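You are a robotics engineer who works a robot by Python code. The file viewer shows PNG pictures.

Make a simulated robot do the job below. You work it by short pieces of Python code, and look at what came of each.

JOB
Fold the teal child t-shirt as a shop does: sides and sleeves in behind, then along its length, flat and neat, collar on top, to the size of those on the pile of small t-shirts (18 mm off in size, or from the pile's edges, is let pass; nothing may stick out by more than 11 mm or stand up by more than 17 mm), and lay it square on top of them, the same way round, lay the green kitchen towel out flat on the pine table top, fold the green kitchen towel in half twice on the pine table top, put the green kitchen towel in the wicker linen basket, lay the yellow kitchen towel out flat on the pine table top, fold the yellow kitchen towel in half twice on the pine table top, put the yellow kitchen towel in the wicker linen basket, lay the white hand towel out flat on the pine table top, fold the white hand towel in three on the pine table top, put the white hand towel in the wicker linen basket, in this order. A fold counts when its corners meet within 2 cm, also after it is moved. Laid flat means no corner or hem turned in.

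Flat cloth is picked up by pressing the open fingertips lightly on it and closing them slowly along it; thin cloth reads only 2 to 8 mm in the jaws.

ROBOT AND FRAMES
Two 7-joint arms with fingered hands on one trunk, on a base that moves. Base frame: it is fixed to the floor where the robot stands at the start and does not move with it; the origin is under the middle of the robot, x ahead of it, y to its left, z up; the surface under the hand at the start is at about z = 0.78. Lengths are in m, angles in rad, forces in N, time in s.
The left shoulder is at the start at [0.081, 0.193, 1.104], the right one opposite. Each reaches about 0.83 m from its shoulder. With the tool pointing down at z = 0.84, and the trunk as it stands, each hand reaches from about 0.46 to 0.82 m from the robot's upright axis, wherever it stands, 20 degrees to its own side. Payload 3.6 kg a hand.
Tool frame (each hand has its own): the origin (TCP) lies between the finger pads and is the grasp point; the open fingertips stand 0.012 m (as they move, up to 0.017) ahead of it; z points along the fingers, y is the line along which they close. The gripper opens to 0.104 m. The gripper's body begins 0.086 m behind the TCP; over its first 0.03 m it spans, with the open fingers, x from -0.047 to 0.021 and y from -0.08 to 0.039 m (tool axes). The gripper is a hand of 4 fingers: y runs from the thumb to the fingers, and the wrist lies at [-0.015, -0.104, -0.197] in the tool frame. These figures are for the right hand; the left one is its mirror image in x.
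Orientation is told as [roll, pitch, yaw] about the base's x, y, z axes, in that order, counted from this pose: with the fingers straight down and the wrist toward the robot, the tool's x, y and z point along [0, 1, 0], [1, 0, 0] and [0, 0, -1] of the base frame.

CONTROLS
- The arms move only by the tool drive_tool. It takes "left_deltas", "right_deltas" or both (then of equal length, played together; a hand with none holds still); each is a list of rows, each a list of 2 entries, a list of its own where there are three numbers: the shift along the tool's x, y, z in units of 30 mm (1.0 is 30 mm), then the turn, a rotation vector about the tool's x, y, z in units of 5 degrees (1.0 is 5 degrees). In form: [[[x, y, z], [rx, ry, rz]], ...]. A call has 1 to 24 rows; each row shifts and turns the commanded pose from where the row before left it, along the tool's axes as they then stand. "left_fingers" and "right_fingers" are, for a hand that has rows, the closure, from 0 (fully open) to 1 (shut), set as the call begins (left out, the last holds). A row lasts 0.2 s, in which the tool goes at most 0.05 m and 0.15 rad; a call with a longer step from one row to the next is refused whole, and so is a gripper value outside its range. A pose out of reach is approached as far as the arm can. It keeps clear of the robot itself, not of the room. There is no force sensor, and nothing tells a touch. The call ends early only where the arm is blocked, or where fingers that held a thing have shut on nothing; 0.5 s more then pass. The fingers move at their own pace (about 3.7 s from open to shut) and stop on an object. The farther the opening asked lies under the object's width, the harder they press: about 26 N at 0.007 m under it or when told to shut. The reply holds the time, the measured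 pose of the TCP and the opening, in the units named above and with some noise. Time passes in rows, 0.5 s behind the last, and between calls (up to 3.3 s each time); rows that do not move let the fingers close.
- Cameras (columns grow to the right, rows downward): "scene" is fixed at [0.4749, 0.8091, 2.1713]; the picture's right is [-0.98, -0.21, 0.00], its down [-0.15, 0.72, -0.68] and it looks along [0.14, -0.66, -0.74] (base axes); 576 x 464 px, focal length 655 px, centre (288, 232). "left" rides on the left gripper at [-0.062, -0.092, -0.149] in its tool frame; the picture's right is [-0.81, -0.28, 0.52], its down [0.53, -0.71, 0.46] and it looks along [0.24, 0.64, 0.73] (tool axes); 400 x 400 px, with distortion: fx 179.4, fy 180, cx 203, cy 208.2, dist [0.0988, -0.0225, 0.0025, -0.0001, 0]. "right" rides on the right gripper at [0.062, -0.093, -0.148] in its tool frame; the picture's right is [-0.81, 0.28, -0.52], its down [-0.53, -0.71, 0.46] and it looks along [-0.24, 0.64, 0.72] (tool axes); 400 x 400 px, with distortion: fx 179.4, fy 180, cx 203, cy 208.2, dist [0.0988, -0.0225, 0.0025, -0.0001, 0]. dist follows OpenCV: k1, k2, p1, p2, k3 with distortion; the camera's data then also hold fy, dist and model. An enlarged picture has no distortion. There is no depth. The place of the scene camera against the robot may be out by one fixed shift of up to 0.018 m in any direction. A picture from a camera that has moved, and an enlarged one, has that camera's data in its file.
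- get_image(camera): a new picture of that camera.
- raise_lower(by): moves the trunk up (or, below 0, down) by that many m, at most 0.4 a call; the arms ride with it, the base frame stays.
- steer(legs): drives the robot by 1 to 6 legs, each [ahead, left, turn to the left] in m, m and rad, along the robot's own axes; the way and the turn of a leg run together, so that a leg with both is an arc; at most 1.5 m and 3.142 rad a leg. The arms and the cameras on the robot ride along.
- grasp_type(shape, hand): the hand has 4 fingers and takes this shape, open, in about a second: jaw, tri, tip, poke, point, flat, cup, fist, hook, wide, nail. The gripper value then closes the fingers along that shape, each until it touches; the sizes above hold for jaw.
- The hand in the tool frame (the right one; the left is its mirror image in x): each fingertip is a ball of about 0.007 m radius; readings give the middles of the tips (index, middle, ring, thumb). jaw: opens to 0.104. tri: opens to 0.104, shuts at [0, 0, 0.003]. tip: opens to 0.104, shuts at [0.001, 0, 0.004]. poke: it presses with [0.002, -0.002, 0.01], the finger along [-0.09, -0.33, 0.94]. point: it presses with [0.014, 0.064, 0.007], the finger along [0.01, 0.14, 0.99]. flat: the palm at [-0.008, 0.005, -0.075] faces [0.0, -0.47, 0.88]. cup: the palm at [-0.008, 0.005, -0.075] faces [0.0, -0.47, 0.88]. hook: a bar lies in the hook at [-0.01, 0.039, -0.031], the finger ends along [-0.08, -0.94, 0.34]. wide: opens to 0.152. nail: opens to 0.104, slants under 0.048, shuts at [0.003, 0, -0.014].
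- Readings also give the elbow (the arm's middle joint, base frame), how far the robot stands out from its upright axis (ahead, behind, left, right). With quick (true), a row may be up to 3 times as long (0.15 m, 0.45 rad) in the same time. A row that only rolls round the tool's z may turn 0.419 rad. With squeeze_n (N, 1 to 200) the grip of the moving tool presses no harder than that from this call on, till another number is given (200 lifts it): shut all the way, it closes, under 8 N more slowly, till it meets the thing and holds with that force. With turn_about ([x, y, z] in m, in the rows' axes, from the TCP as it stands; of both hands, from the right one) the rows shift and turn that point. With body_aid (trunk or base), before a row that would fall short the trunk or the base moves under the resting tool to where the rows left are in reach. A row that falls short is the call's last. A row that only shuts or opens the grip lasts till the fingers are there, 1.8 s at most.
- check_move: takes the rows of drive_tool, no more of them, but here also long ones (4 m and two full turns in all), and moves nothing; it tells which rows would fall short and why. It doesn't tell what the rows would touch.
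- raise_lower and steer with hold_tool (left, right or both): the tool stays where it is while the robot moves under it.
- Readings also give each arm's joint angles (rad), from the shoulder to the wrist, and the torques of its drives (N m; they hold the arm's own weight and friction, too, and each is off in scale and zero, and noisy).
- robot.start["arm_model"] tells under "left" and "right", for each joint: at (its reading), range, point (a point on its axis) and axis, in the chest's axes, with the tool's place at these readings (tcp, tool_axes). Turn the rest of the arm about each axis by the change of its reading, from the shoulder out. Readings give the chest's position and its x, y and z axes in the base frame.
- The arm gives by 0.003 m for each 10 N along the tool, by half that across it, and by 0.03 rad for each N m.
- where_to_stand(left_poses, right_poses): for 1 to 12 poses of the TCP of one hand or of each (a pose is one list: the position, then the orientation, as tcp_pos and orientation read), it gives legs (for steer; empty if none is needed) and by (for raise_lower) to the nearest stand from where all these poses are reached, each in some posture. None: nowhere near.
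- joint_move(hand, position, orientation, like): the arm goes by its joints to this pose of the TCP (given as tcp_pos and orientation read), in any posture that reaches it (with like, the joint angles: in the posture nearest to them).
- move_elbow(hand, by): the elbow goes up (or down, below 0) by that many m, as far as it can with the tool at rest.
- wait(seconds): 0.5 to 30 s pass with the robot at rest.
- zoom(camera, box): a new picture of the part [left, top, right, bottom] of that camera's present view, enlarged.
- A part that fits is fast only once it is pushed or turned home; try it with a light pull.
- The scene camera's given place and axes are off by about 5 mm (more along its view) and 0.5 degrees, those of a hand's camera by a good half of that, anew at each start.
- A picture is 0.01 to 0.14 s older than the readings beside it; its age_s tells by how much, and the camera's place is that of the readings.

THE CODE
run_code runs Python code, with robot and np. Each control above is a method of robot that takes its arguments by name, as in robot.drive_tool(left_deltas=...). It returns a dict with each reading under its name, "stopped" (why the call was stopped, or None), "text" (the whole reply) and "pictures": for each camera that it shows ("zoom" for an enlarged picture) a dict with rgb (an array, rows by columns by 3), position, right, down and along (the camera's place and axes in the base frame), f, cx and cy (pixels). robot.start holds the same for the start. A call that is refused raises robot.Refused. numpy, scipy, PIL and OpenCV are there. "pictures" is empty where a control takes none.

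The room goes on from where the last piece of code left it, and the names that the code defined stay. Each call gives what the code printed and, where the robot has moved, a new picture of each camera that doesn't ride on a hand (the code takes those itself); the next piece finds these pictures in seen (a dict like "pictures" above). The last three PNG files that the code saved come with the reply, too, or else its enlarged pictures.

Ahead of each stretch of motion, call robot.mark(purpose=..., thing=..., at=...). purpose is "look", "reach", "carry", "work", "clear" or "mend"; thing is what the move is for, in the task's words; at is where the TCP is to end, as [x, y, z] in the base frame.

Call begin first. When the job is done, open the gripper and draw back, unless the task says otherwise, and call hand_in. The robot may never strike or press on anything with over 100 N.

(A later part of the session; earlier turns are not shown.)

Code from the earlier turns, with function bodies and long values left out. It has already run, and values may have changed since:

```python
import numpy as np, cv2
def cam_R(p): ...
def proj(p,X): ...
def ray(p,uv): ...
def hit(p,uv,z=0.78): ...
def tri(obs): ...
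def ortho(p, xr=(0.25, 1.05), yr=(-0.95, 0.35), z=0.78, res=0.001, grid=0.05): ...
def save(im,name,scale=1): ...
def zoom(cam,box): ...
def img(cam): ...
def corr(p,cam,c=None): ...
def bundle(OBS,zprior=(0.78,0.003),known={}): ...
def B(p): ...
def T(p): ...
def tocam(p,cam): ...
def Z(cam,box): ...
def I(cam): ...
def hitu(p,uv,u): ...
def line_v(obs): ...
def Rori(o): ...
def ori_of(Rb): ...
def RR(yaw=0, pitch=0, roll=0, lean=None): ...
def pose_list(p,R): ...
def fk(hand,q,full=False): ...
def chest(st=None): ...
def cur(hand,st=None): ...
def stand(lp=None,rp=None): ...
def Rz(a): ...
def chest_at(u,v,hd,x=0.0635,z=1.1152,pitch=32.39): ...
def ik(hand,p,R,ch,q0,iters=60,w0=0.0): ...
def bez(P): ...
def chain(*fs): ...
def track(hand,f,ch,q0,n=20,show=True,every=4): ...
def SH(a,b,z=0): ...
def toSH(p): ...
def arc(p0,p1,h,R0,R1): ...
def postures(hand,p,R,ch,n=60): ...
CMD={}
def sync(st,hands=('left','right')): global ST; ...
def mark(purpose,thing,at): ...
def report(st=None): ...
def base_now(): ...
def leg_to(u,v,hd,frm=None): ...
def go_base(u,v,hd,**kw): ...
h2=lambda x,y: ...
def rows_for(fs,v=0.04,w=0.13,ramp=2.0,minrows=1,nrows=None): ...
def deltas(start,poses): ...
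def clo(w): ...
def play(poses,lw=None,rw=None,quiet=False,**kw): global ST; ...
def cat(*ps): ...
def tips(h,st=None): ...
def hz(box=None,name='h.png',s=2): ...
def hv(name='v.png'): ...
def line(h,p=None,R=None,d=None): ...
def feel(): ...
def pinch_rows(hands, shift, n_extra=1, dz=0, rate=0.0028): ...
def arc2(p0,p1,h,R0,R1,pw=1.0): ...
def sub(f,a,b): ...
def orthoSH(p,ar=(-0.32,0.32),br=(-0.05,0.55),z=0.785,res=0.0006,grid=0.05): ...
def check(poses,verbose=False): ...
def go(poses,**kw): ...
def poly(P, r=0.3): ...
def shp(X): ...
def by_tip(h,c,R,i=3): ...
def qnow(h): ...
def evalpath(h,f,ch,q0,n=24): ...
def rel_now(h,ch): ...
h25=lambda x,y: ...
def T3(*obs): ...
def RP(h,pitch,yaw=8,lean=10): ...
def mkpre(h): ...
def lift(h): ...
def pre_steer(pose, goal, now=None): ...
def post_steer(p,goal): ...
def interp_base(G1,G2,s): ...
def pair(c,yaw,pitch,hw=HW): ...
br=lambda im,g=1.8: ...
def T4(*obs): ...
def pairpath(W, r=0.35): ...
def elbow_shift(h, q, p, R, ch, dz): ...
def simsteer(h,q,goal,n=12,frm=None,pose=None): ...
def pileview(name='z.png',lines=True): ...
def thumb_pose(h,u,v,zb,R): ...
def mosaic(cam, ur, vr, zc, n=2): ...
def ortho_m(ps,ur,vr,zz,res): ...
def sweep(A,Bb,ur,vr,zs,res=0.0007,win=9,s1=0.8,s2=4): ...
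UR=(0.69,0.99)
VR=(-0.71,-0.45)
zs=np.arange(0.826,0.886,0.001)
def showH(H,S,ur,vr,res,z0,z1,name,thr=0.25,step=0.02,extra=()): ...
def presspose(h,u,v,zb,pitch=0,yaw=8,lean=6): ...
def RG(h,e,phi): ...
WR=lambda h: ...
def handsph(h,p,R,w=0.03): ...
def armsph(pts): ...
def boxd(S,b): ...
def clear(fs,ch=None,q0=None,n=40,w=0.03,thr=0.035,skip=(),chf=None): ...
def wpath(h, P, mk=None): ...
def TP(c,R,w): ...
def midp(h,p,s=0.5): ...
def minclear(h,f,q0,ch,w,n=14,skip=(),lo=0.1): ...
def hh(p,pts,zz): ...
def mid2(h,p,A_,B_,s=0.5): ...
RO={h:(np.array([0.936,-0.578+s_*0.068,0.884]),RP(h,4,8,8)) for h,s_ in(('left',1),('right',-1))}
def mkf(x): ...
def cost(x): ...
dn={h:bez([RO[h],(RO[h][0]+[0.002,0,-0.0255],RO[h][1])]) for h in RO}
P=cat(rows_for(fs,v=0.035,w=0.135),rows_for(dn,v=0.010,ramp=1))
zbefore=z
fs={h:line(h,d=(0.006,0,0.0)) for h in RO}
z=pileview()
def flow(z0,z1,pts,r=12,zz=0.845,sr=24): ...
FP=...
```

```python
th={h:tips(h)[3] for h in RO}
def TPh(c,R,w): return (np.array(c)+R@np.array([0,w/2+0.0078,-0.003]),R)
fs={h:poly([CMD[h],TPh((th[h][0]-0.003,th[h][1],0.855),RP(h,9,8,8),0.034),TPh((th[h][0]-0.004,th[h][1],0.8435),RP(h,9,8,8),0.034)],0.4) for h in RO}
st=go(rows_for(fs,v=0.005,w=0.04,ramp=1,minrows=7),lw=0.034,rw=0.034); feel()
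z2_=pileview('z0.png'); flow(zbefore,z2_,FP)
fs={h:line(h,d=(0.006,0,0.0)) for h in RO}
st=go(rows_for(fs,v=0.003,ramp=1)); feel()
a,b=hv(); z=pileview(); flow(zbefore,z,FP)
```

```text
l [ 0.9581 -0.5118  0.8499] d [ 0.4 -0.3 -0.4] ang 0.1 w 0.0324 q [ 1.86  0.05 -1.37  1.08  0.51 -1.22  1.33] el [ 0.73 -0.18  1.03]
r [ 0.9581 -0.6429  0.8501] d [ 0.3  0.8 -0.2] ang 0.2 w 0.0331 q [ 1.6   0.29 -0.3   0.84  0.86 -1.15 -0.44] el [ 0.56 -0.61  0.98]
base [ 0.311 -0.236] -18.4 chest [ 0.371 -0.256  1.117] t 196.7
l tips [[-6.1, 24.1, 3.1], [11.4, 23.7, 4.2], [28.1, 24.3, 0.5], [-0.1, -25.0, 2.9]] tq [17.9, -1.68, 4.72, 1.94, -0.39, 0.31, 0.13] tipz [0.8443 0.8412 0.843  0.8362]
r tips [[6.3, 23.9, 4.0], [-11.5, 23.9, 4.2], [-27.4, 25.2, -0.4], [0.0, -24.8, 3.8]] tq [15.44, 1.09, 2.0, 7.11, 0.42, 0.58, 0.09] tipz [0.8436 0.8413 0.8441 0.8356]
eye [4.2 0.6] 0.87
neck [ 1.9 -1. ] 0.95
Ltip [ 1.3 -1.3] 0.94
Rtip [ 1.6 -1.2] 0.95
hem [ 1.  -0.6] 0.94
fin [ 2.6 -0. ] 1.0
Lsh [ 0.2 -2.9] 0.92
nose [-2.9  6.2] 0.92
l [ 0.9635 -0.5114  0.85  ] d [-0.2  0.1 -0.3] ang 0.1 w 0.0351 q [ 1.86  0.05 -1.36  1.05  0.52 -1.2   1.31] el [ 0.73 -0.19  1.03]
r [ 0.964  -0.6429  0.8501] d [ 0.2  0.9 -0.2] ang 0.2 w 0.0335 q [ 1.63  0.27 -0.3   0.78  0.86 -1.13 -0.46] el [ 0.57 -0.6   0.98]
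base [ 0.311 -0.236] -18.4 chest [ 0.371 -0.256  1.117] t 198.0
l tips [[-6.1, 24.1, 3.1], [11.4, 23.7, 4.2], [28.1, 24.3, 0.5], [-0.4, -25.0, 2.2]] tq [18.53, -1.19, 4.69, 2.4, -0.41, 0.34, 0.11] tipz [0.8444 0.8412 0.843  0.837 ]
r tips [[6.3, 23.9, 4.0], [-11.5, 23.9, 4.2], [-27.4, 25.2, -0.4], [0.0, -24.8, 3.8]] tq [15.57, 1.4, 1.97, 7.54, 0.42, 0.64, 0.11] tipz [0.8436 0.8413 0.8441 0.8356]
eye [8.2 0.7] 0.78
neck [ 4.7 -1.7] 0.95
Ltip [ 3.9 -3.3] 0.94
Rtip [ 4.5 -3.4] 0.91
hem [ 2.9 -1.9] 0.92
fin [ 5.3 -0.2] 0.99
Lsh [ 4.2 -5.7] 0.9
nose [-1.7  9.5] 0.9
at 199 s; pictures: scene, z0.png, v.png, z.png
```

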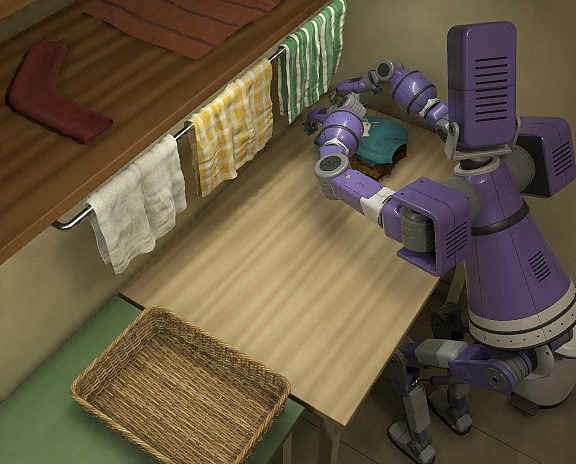

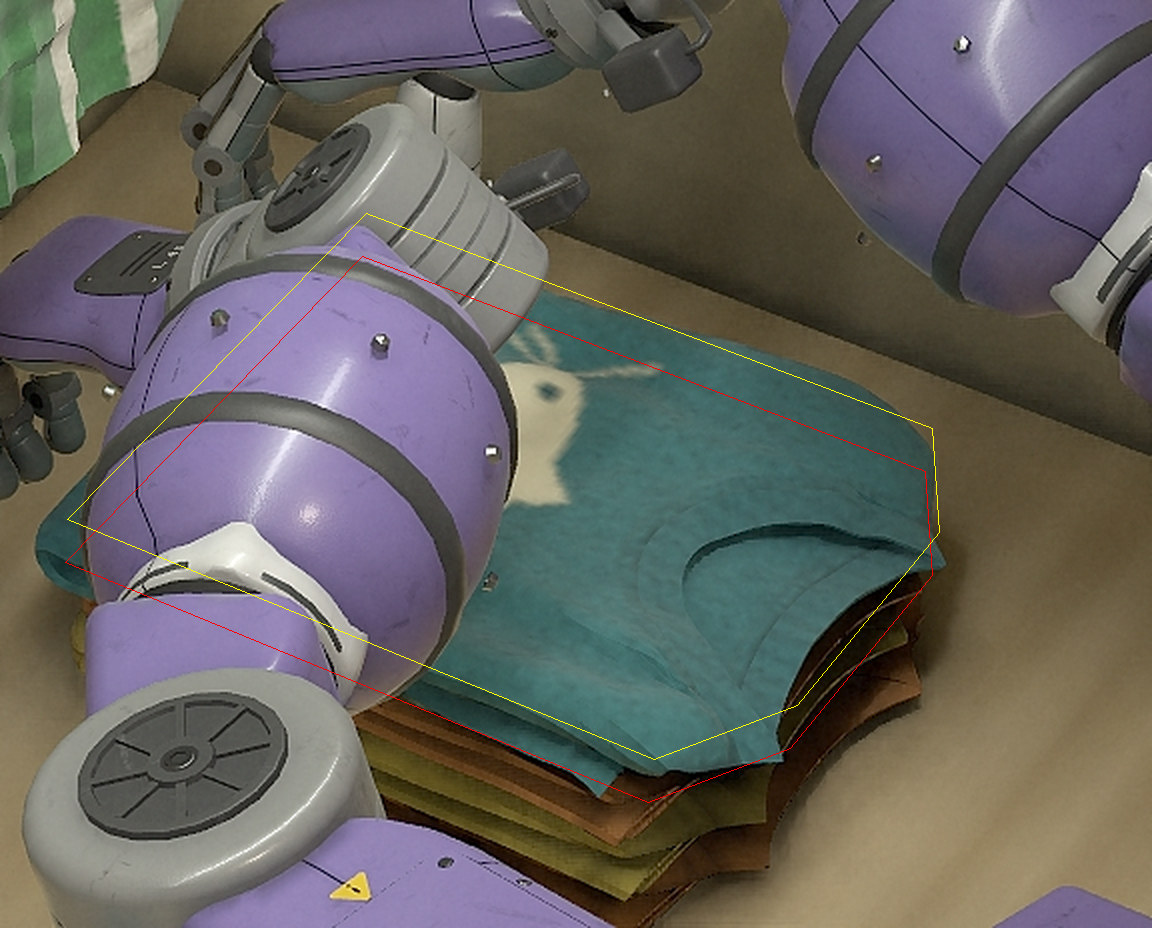

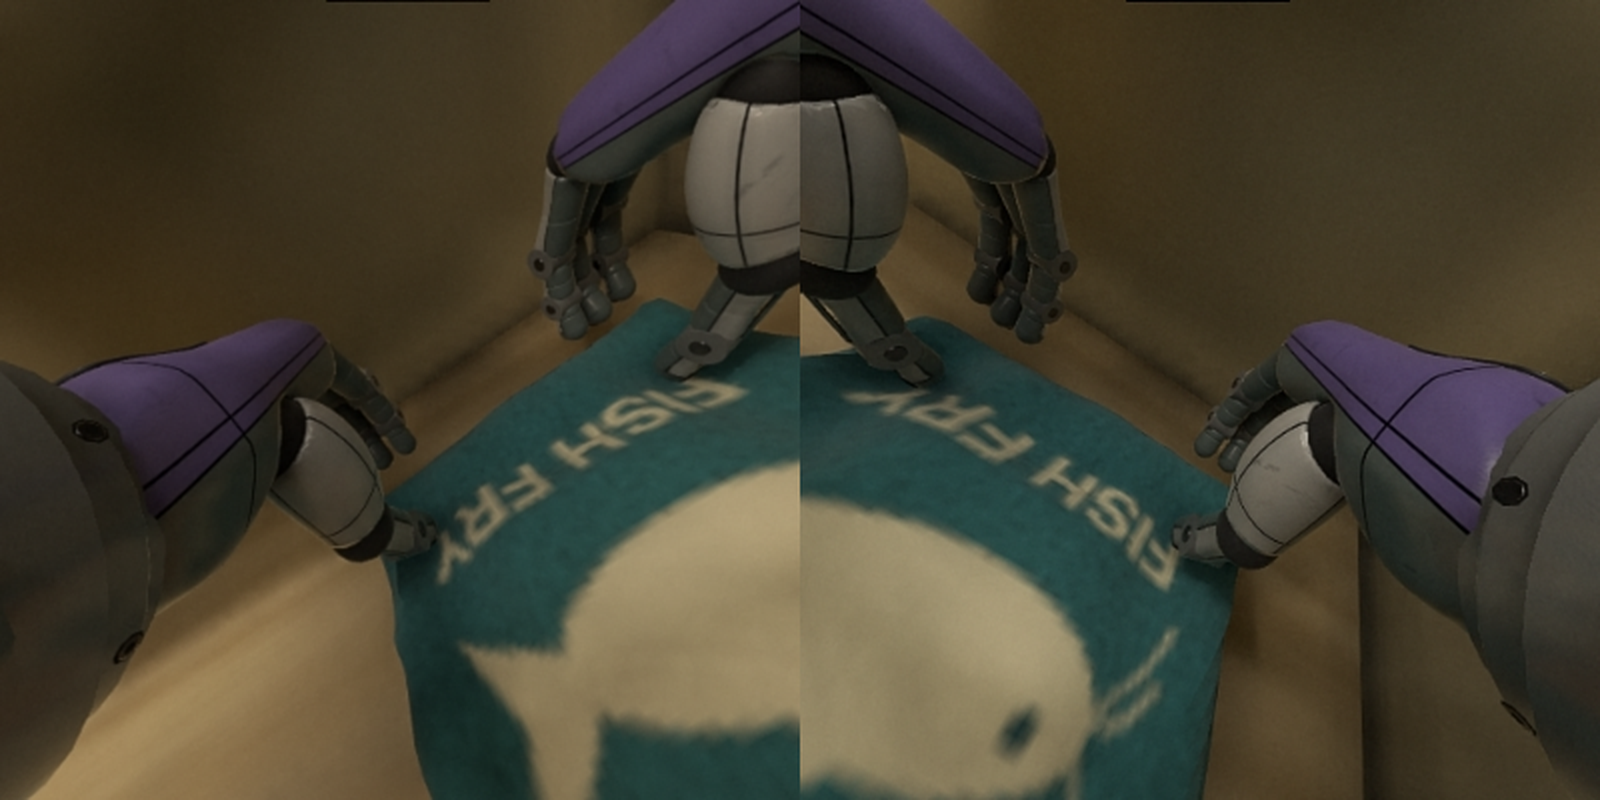

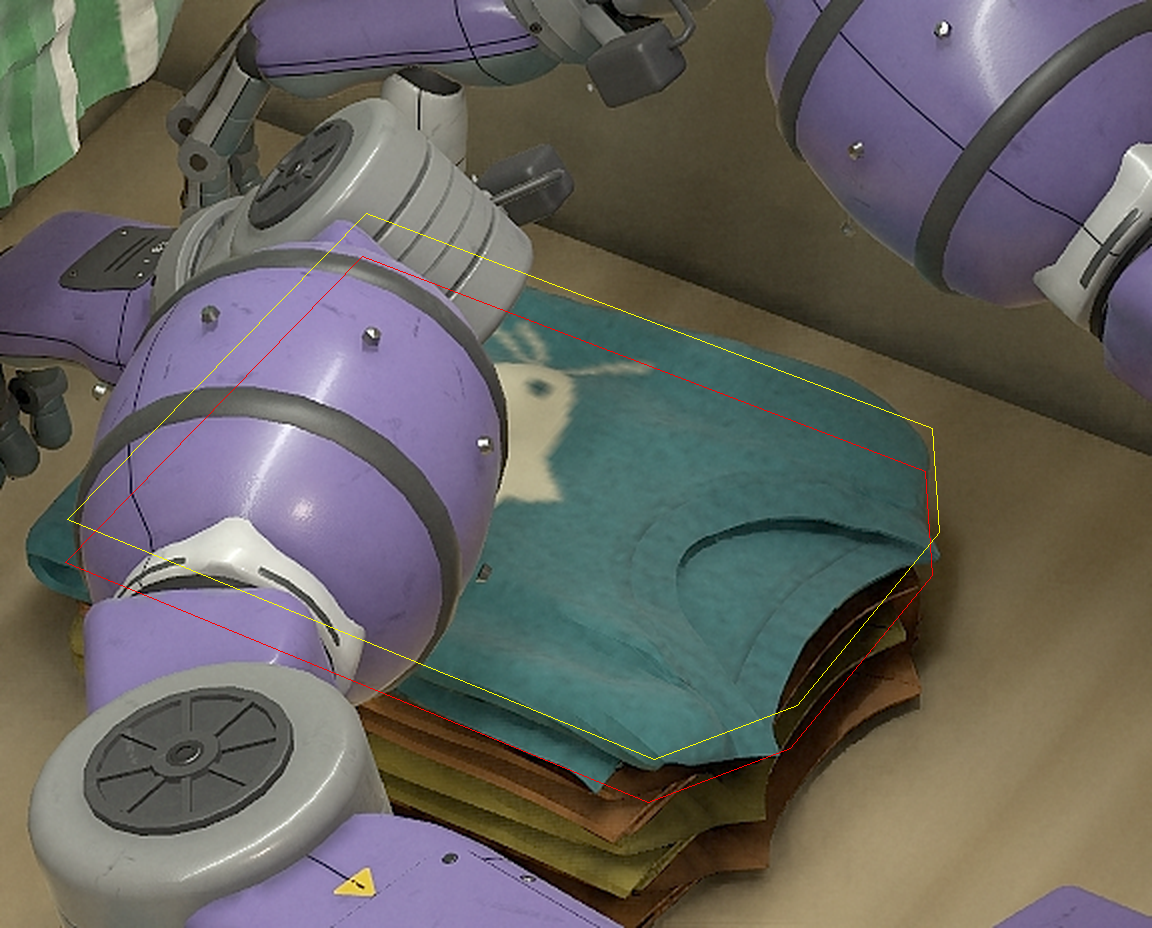

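```python
zpull=z
for i in range(4):
    fs={h:line(h,d=(-0.007 if i==0 else -0.003,0,0.0)) for h in RO}
    st=go(rows_for(fs,v=0.0035,ramp=0),quiet=True)
    z=pileview()
    t=zpull['rgb'][365:390,370:400]; m=cv2.matchTemplate(z['rgb'][345:410,350:420],t,cv2.TM_CCOEFF_NORMED); _,mx,_,(ii,jj)=cv2.minMaxLoc(m)
    print(i,CMD['left'][0].round(4),'tip shift px',ii-20,jj-20)
    if ii-20>=2: break
flow(zbefore,z,FP); a,b=hv()
```

```text
0 [ 0.9567 -0.5115  0.8503] tip shift px 2 2
eye [4.4 0.1] 0.94
neck [ 2.4 -2. ] 0.94
Ltip [ 1.9 -2.1] 0.95
Rtip [ 2.7 -1.7] 0.96
hem [ 1.2 -1.1] 0.95
fin [ 2.8 -0.2] 1.0
Lsh [ 0.6 -2.9] 0.93
nose [-5.4  7.7] 0.92
at 200 s; pictures: scene, z.png, v.png
```

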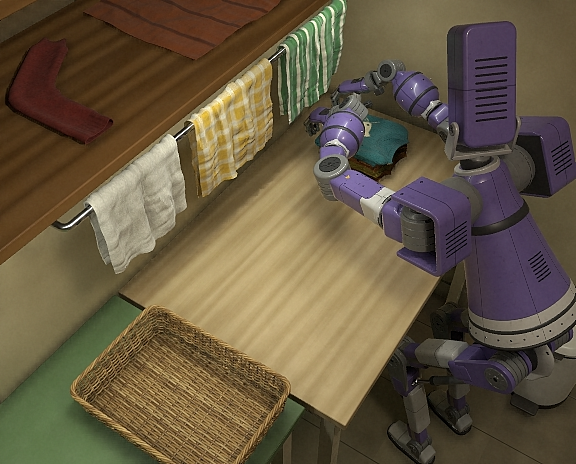

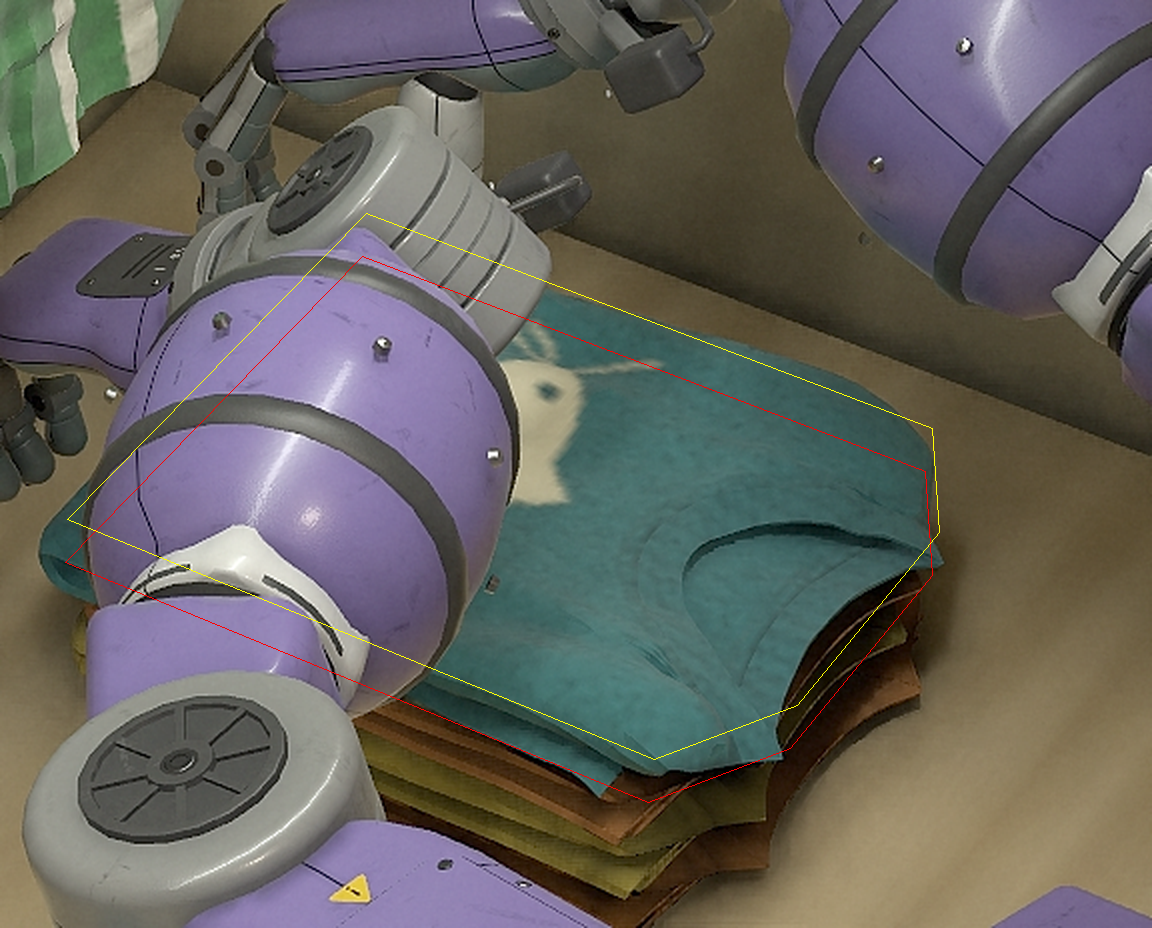

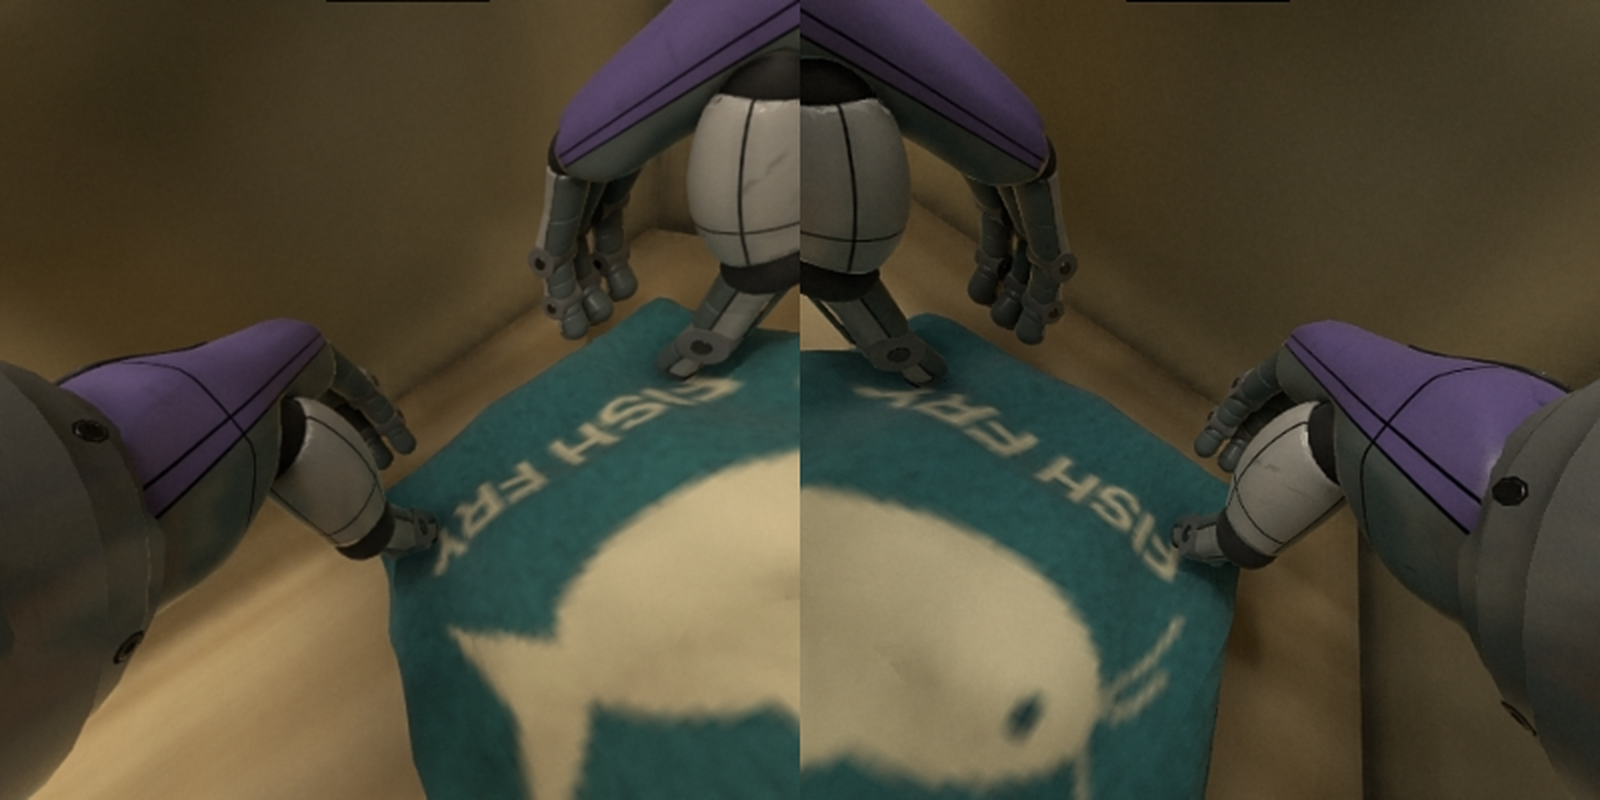

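```python
fs={h:line(h,d=(-0.008,0,-0.001)) for h in RO}
st=go(rows_for(fs,v=0.003,ramp=1)); feel()
z=pileview(); flow(zbefore,z,FP); a,b=hv()
```

```text
l [ 0.9492 -0.5114  0.8488] d [ 0.5  0.1 -0.5] ang 0.1 w 0.0331 q [ 1.85  0.06 -1.37  1.13  0.5  -1.25  1.35] el [ 0.73 -0.18  1.02]
r [ 0.9484 -0.6434  0.8488] d [-0.4  0.3 -0.5] ang 0.4 w 0.0339 q [ 1.56  0.31 -0.3   0.92  0.86 -1.17 -0.41] el [ 0.55 -0.61  0.97]
base [ 0.311 -0.236] -18.4 chest [ 0.371 -0.256  1.117] t 201.0
l tips [[-6.1, 24.1, 3.1], [11.4, 23.7, 4.2], [28.1, 24.3, 0.5], [0.2, -24.7, 3.0]] tq [17.96, -1.64, 5.03, 2.01, -0.26, 0.3, 0.06] tipz [0.8432 0.8401 0.8419 0.835 ]
r tips [[6.3, 23.9, 4.0], [-11.5, 23.9, 4.2], [-27.4, 25.2, -0.4], [0.0, -24.8, 3.8]] tq [15.57, 1.27, 2.14, 6.78, 0.41, 0.63, 0.05] tipz [0.8422 0.8399 0.8428 0.8343]
eye [ 0.7 -0.4] 0.93
neck [-0.5 -1.4] 0.93
Ltip [-0.7 -0.6] 0.97
Rtip [-0.1 -0.3] 0.96
hem [-1.2 -0.3] 0.96
fin [-0.2 -0.6] 1.0
Lsh [-1.5 -1.7] 0.95
nose [-11.5   5.8] 0.89
at 201 s; pictures: scene, z.png, v.png
```

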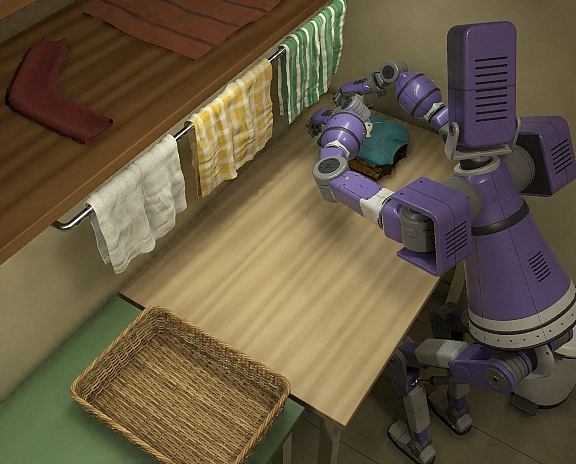

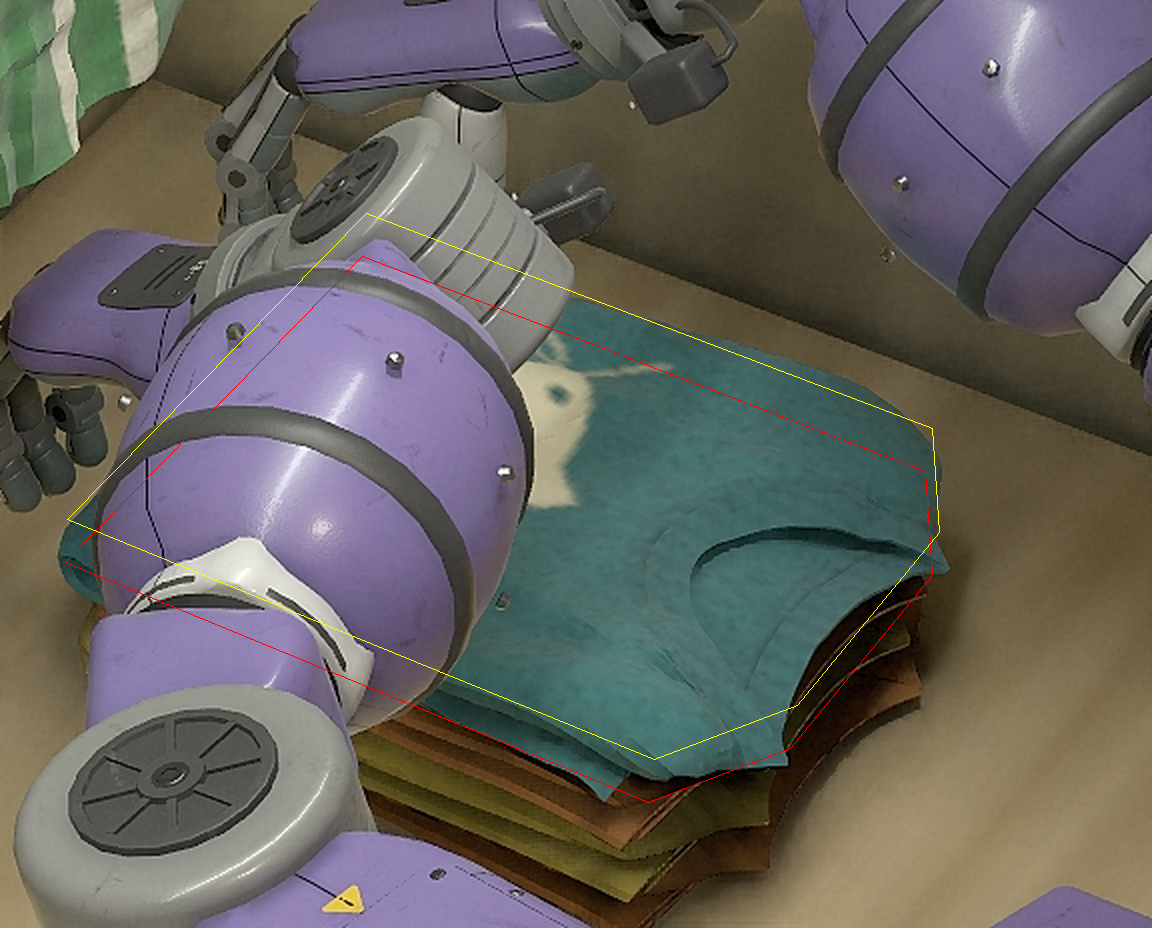

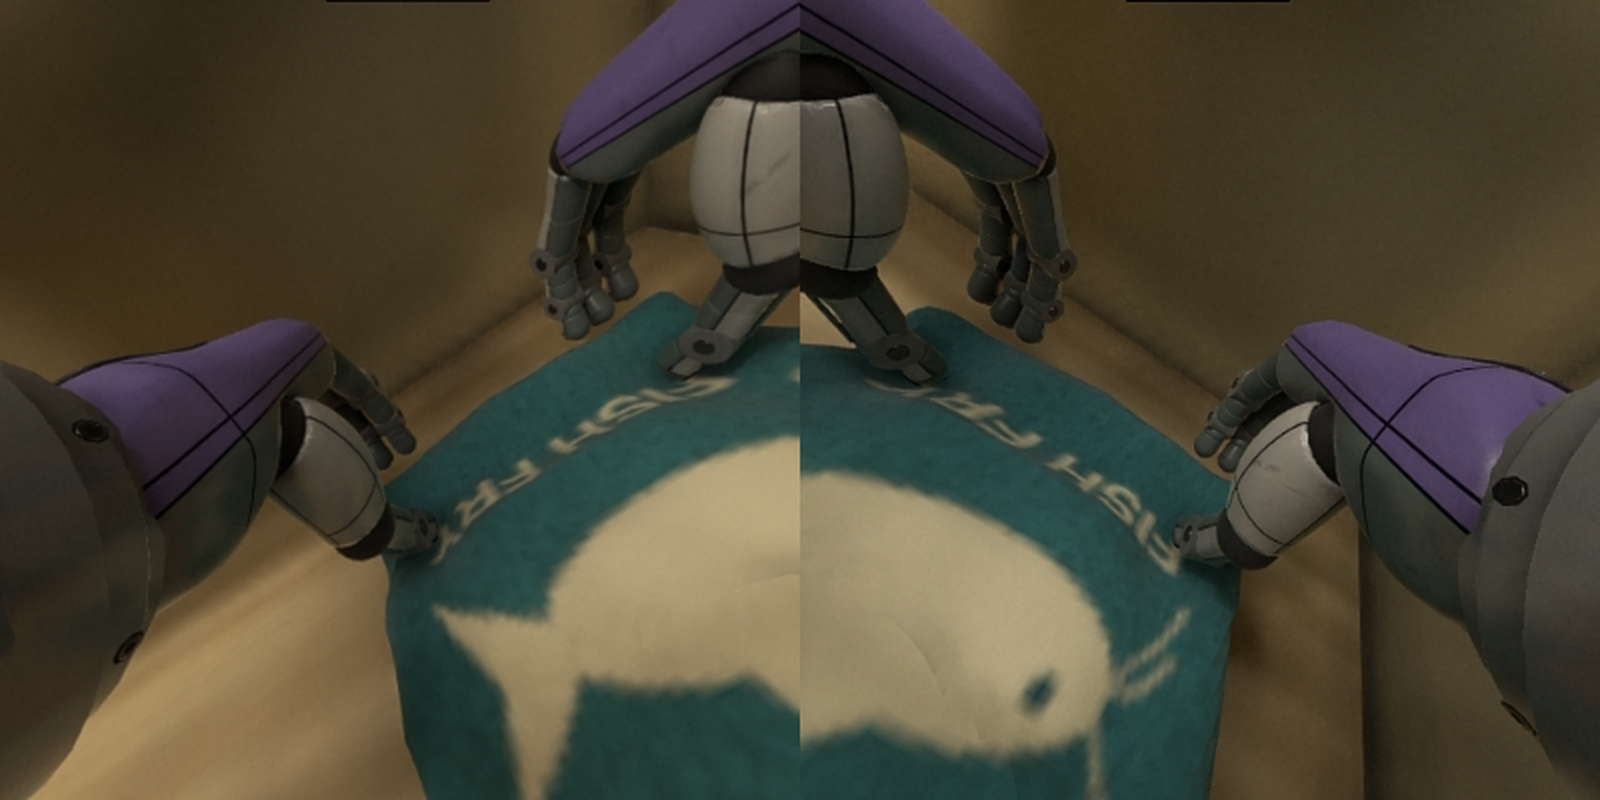

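```python
fs={h:poly([CMD[h],(CMD[h][0]+[-0.002,0,0.04],CMD[h][1]),(CMD[h][0]+[-0.09,0,0.055],CMD[h][1])],0.4) for h in RO}
mark('clear','teal child t-shirt',(0.86,-0.578,0.905))
st=go(rows_for(fs,v=0.022))
z=pileview(); flow(zbefore,z,FP); a,b=hv()
A=mosaic('left',UR,VR,0.855); Bb=mosaic('right',UR,VR,0.855)
H2,S2=sweep(A,Bb,UR,VR,zs)
showH(H2,S2,UR,VR,0.0007,0.83,0.88,'H.png',extra=[br(ortho_m(Bb,UR,VR,0.855,0.0007)[0].astype(np.uint8),1.5)])
```

```text
l [ 0.8593 -0.5117  0.9036] d [ 0.6 -0.2 -0.7] ang 0.1 w 0.0339 q [ 1.9   0.11 -1.36  1.53  0.52 -1.58  1.51] el [ 0.74 -0.17  1.04]
r [ 0.859  -0.6434  0.904 ] d [ 0.2  0.3 -0.3] ang 0.3 w 0.0347 q [ 1.35  0.49 -0.2   1.49  0.91 -1.43 -0.18] el [ 0.49 -0.65  0.93]
base [ 0.311 -0.236] -18.4 chest [ 0.371 -0.256  1.118] t 203.2
eye [ 14. -19.] 0.54
neck [ 1.3 -0.9] 0.9
Ltip [ 0.5 -1.2] 0.91
Rtip [20.9 -8.3] 0.59
hem [-0.  -0.4] 0.91
fin [-11.6  -1.2] 0.61
Lsh [-0.4 -2.1] 0.9
nose [-3.1  5.2] 0.86
at 203 s; pictures: scene, z.png, v.png, H.png
```

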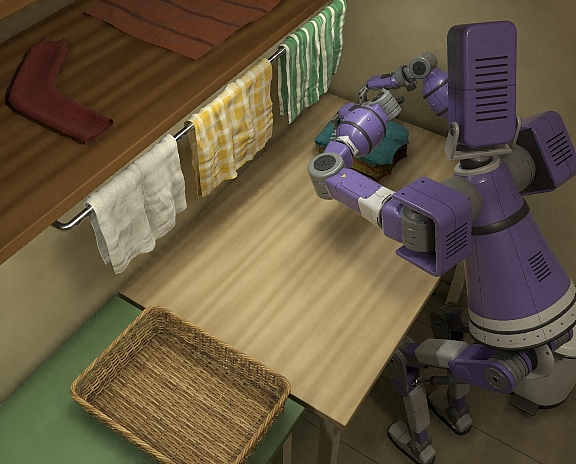

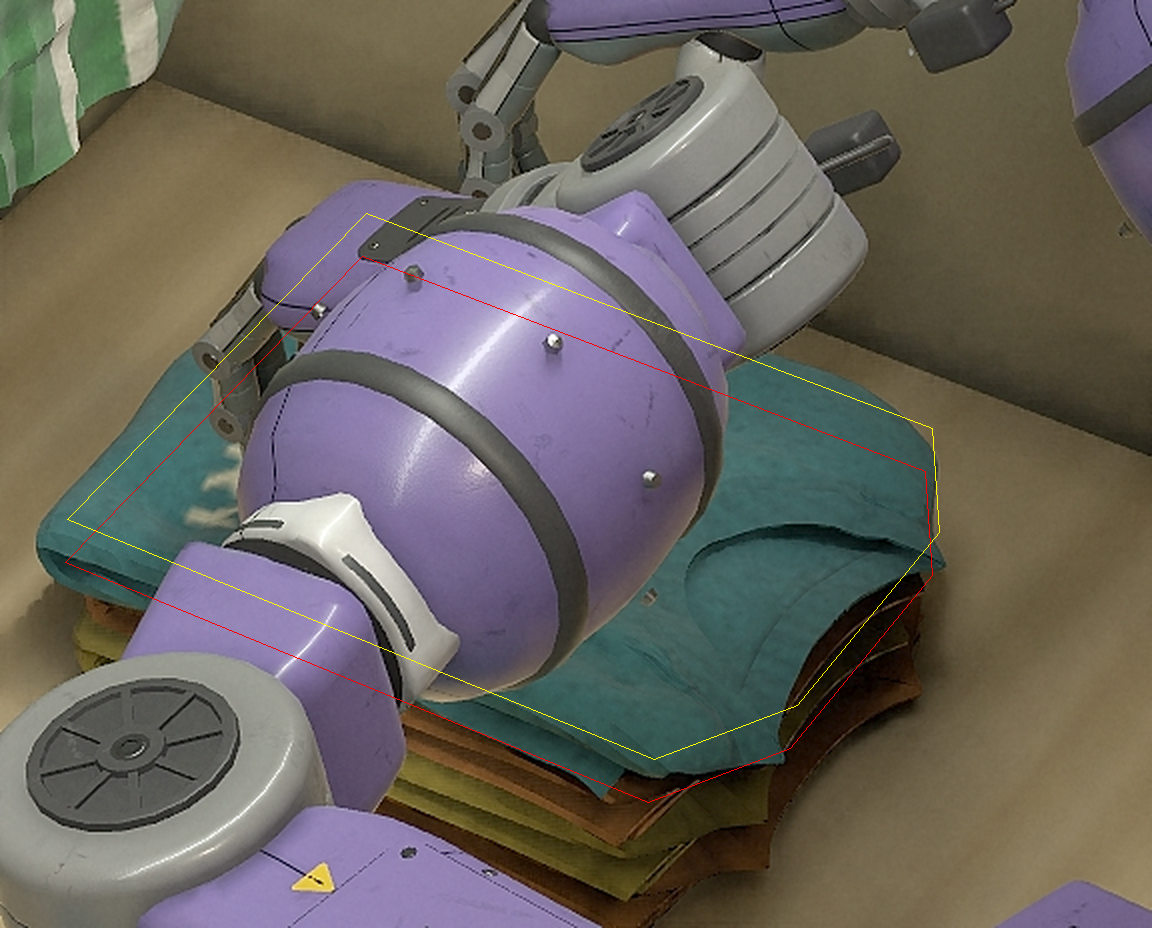

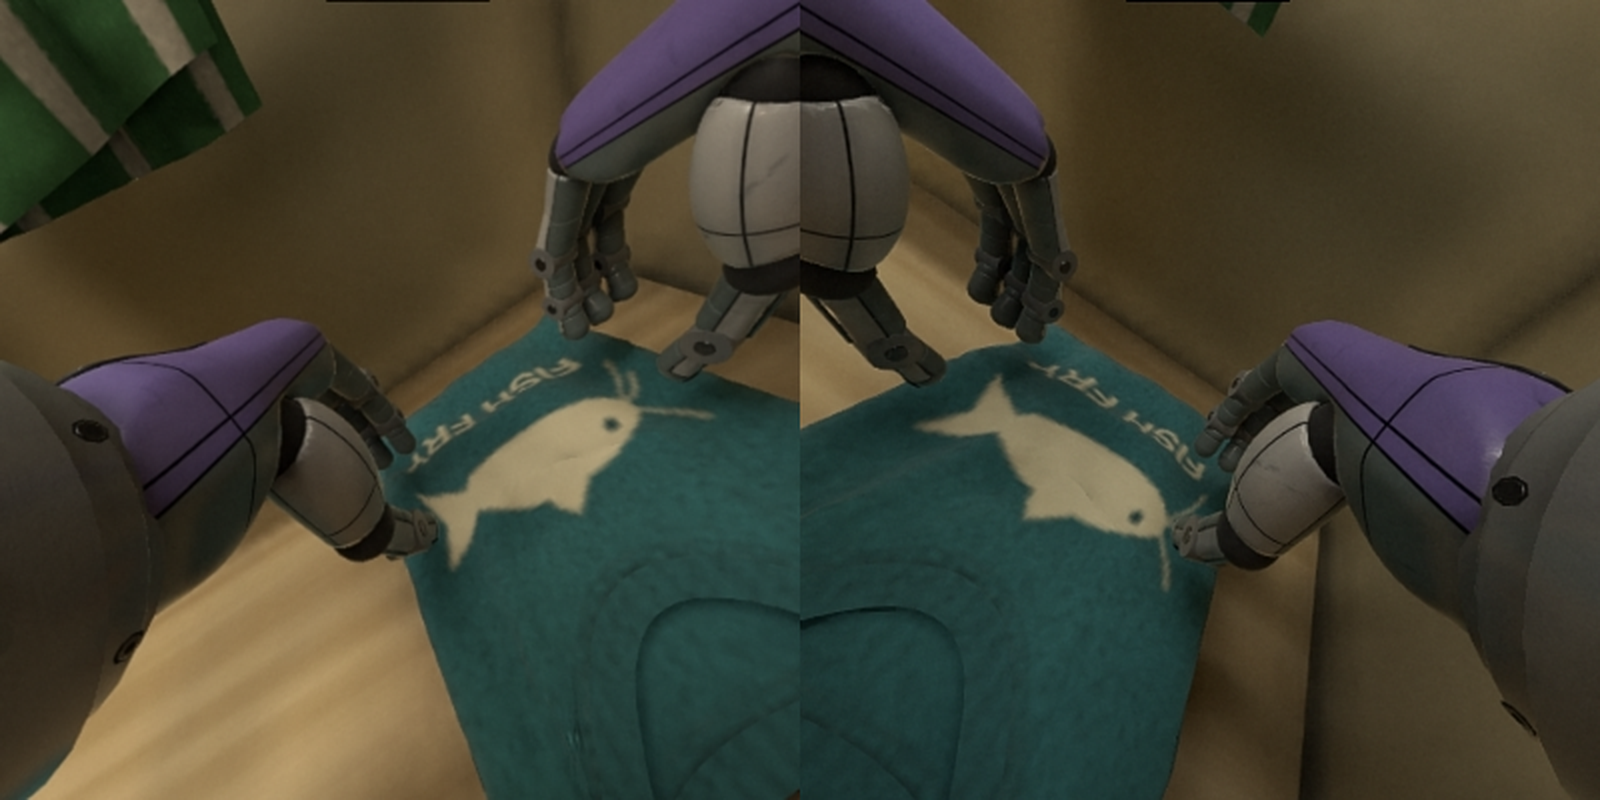

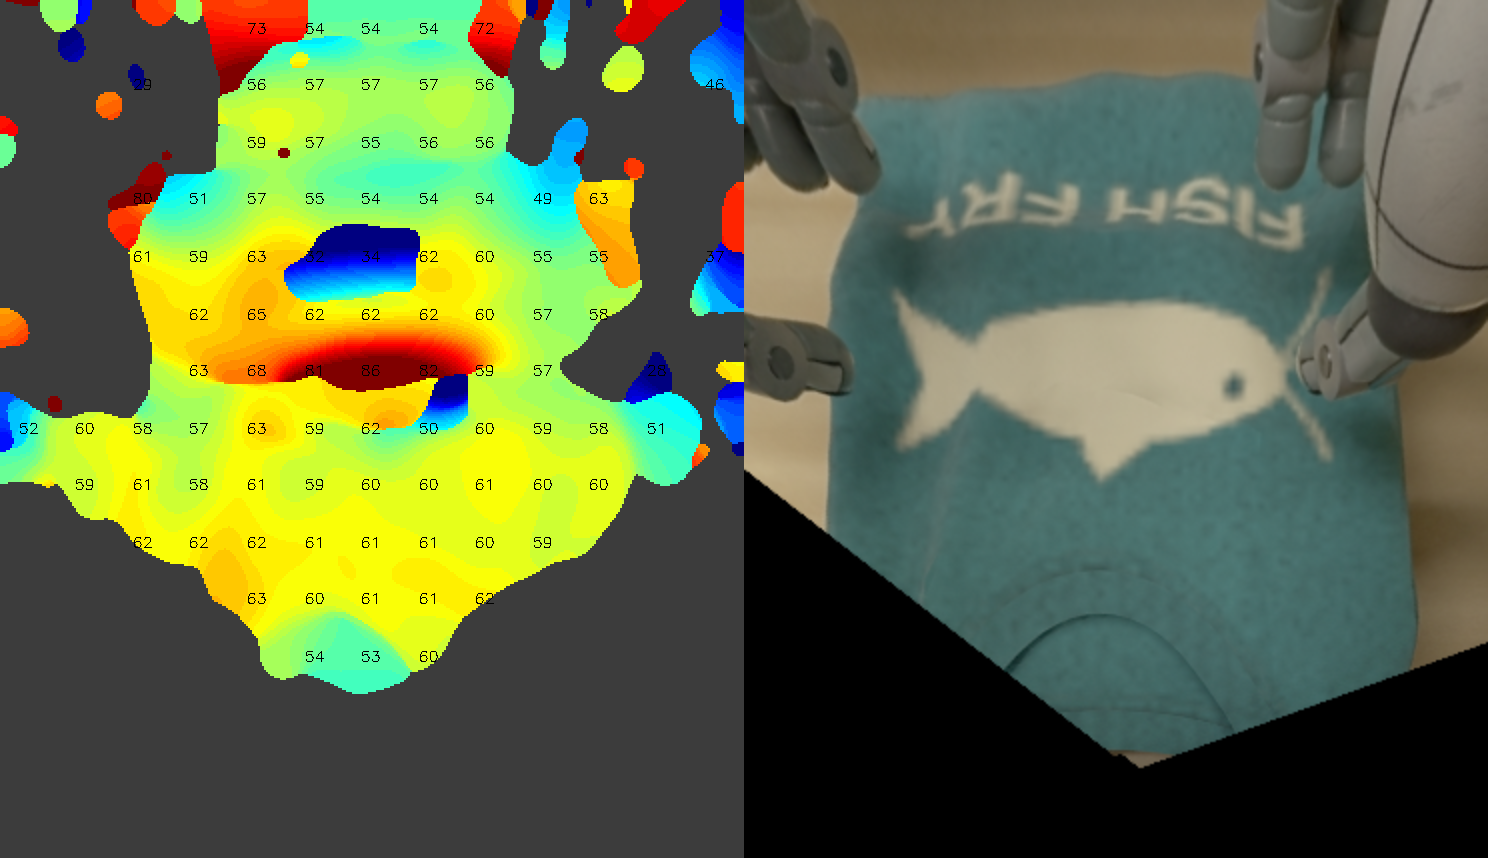

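```python
zstate1=z
VT={'left':-0.509,'right':-0.647}
def TPh(c,R,w): return (np.array(c)+R@np.array([0,w/2+0.0078,-0.003]),R)
S0={h:TPh((0.931,VT[h],0.8425),RP(h,1,8,8),0.042) for h in VT}
fs={h:poly([CMD[h],(S0[h][0]+[0,0,0.04],S0[h][1]),S0[h]],0.4) for h in VT}
q1=clear(fs,w=0.042,thr=0.03,skip=('pile',))
mark('mend','teal child t-shirt',(0.96,-0.578,0.846))
st=go(rows_for(fs,v=0.022),lw=0.042,rw=0.042); feel()
for h in VT: print(tips(h).round(4))
a,b=hv()
```

```text
left err 0.0 margin 0.4 (1.0, 2) q [ 1.88  0.   -1.31  0.92  0.67 -1.2   1.19] el [ 0.73 -0.2   1.03] | green -0.002@0.55#11
right err 0.0 margin 0.23 (1.0, 4) q [ 1.78  0.22 -0.35  0.53  0.83 -1.17 -0.49] el [ 0.59 -0.59  1.03] | 
  arms apart 0.020@0.68 #12 #12
l [ 0.9598 -0.5125  0.8456] d [ 0.2  0.1 -0.4] ang 0.3 w 0.0402 q [ 1.88  0.   -1.31  0.91  0.67 -1.2   1.18] el [ 0.73 -0.2   1.03]
r [ 0.9596 -0.6425  0.8455] d [ 0.1  0.9 -0.5] ang 0.3 w 0.041 q [ 1.77  0.22 -0.35  0.53  0.83 -1.18 -0.48] el [ 0.59 -0.59  1.02]
base [ 0.311 -0.236] -18.4 chest [ 0.37  -0.256  1.117] t 205.2
l tips [[-5.7, 27.6, 4.1], [11.1, 27.8, 4.1], [27.0, 29.5, 1.4], [0.5, -29.7, 3.1]] tq [18.26, -0.82, 4.05, 2.47, -0.31, 0.38, 0.12] tipz [0.8357 0.8335 0.8341 0.835 ]
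r tips [[5.7, 28.6, 3.9], [-11.0, 28.6, 5.0], [-27.9, 29.4, -0.1], [-0.1, -29.0, 2.5]] tq [16.27, 0.78, 1.74, 7.39, 0.38, 0.55, 0.12] tipz [0.8359 0.8325 0.8352 0.8355]
[[ 0.9863 -0.5225  0.8427]
 [ 0.9888 -0.5061  0.8405]
 [ 0.9928 -0.4903  0.8411]
 [ 0.9304 -0.5083  0.842 ]]
[[ 0.9872 -0.6325  0.8429]
 [ 0.9894 -0.6487  0.8395]
 [ 0.9925 -0.6659  0.8422]
 [ 0.9309 -0.6461  0.8425]]
at 205 s; pictures: scene, v.png
```

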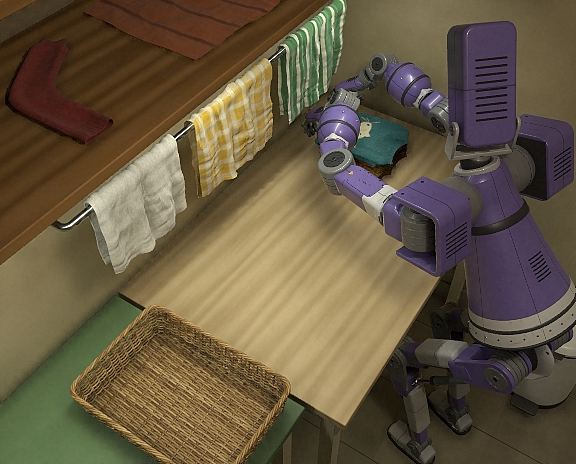

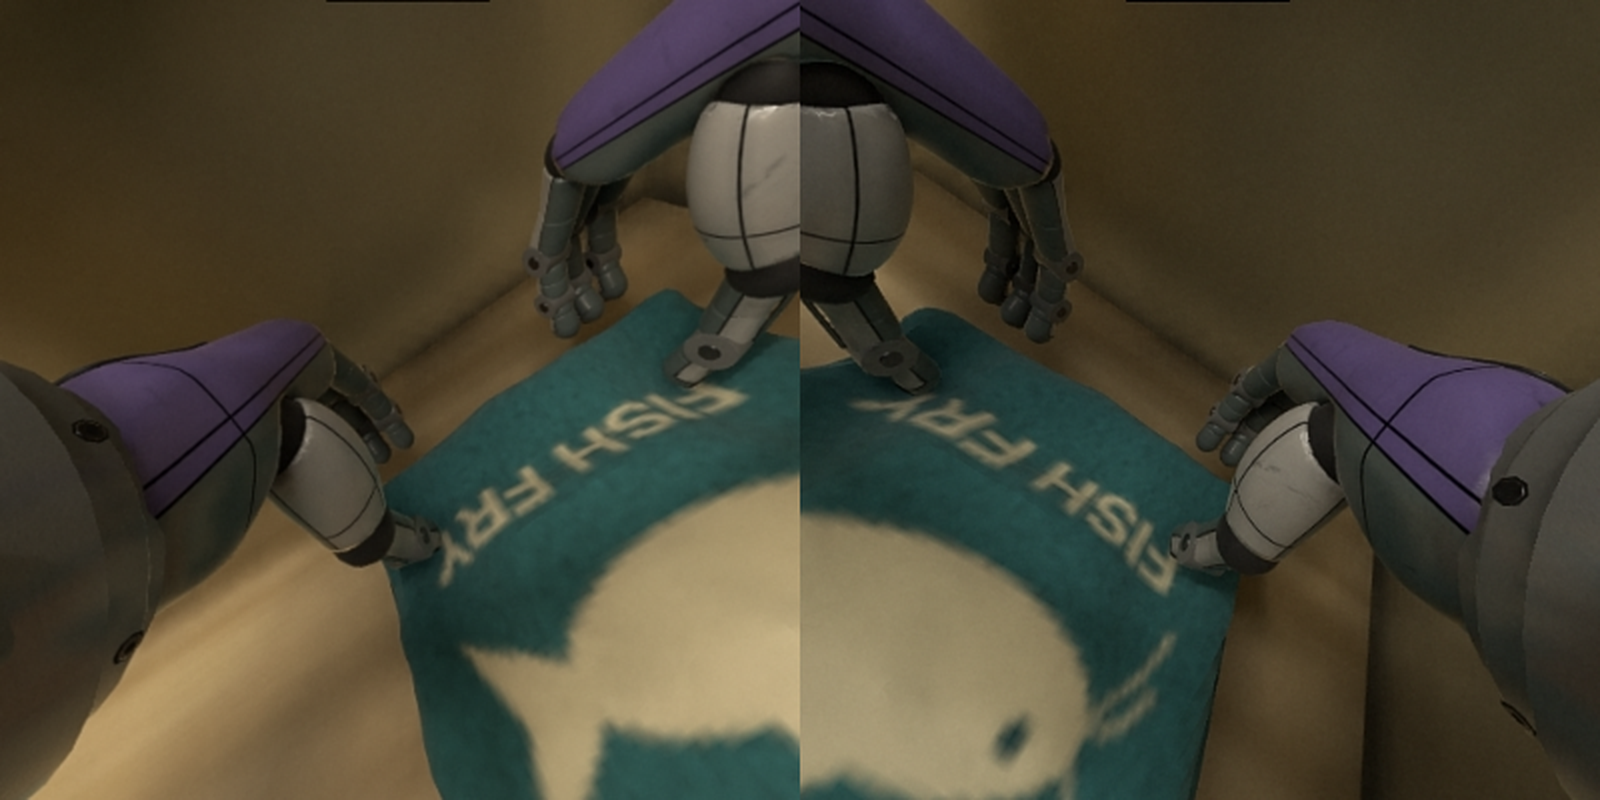

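```python
def closing(h,c,w0,w1,R0,R1,n=None,extra=1,c1=None):
    n=n or int(np.ceil(abs(w0-w1)/0.0056)); g=bez([(np.array(c),R0),(np.array(c if c1 is None else c1),R1)]); out=[]
    for i in range(n+extra):
        w=w0+np.sign(w1-w0)*min(abs(w1-w0),0.0056*(i+1.2)); cc,R=g(min(1,(i+1)/n)); out.append(TPh(cc,R,w))
    return out
P={h:closing(h,(0.931,VT[h],0.8425),0.042,0.013,RP(h,1,8,8),RP(h,20,8,8)) for h in VT}
st=go(P,lw=0.013,rw=0.013); feel()
for h in VT: print(tips(h).round(4))
a,b=hv(); z=pileview(); flow(zbefore,z,FP)
```

```text
STOPPED: stopped in row 6 (left hand): the held thing left the tool; the commanded pose is now the measured one
l [ 0.9438 -0.5109  0.8499] d [ 0.4 -0.3 -0.3] ang 0.6 w 0.0129 q [ 1.84  0.1  -1.48  1.26  0.3  -1.28  1.51] el [ 0.73 -0.17  1.02]
r [ 0.9432 -0.645   0.8498] d [-0.1  0.4 -0.4] ang 0.5 w 0.0074 q [ 1.4   0.35 -0.22  1.13  0.92 -1.04 -0.46] el [ 0.52 -0.61  0.93]
base [ 0.311 -0.236] -18.4 chest [ 0.371 -0.256  1.117] t 206.7
l tips [[-5.4, 12.6, 4.0], [11.1, 12.9, 3.9], [27.0, 12.2, 1.1], [-1.1, -12.0, 1.4]] tq [17.52, -1.31, 5.4, 1.84, -0.4, 0.19, 0.07] tipz [0.8437 0.8425 0.8436 0.8377]
r tips [[5.3, 8.7, 3.2], [-11.6, 7.8, 3.3], [-26.9, 6.8, 0.4], [0.8, -1.4, -1.1]] tq [14.55, 2.72, 2.49, 6.84, 0.54, 0.72, 0.07] tipz [0.8431 0.8413 0.8423 0.8434]
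[[ 0.9558 -0.5185  0.8507]
 [ 0.959  -0.5024  0.8495]
 [ 0.9603 -0.4863  0.8506]
 [ 0.9328 -0.5105  0.8447]]
[[ 0.9514 -0.6381  0.8501]
 [ 0.9536 -0.6548  0.8483]
 [ 0.9544 -0.6704  0.8493]
 [ 0.9414 -0.6446  0.8504]]
eye [-7.1 25. ] 0.42
neck [ 0.6 -1. ] 0.94
Ltip [ 0.1 -1. ] 0.96
Rtip [ 0.6 -0.7] 0.95
hem [-0.5 -0.2] 0.93
fin [-2.2 19.9] 0.59
Lsh [-0.9 -1.9] 0.94
nose [-9.5  7.8] 0.86
at 208 s; pictures: scene, v.png, z.png
```

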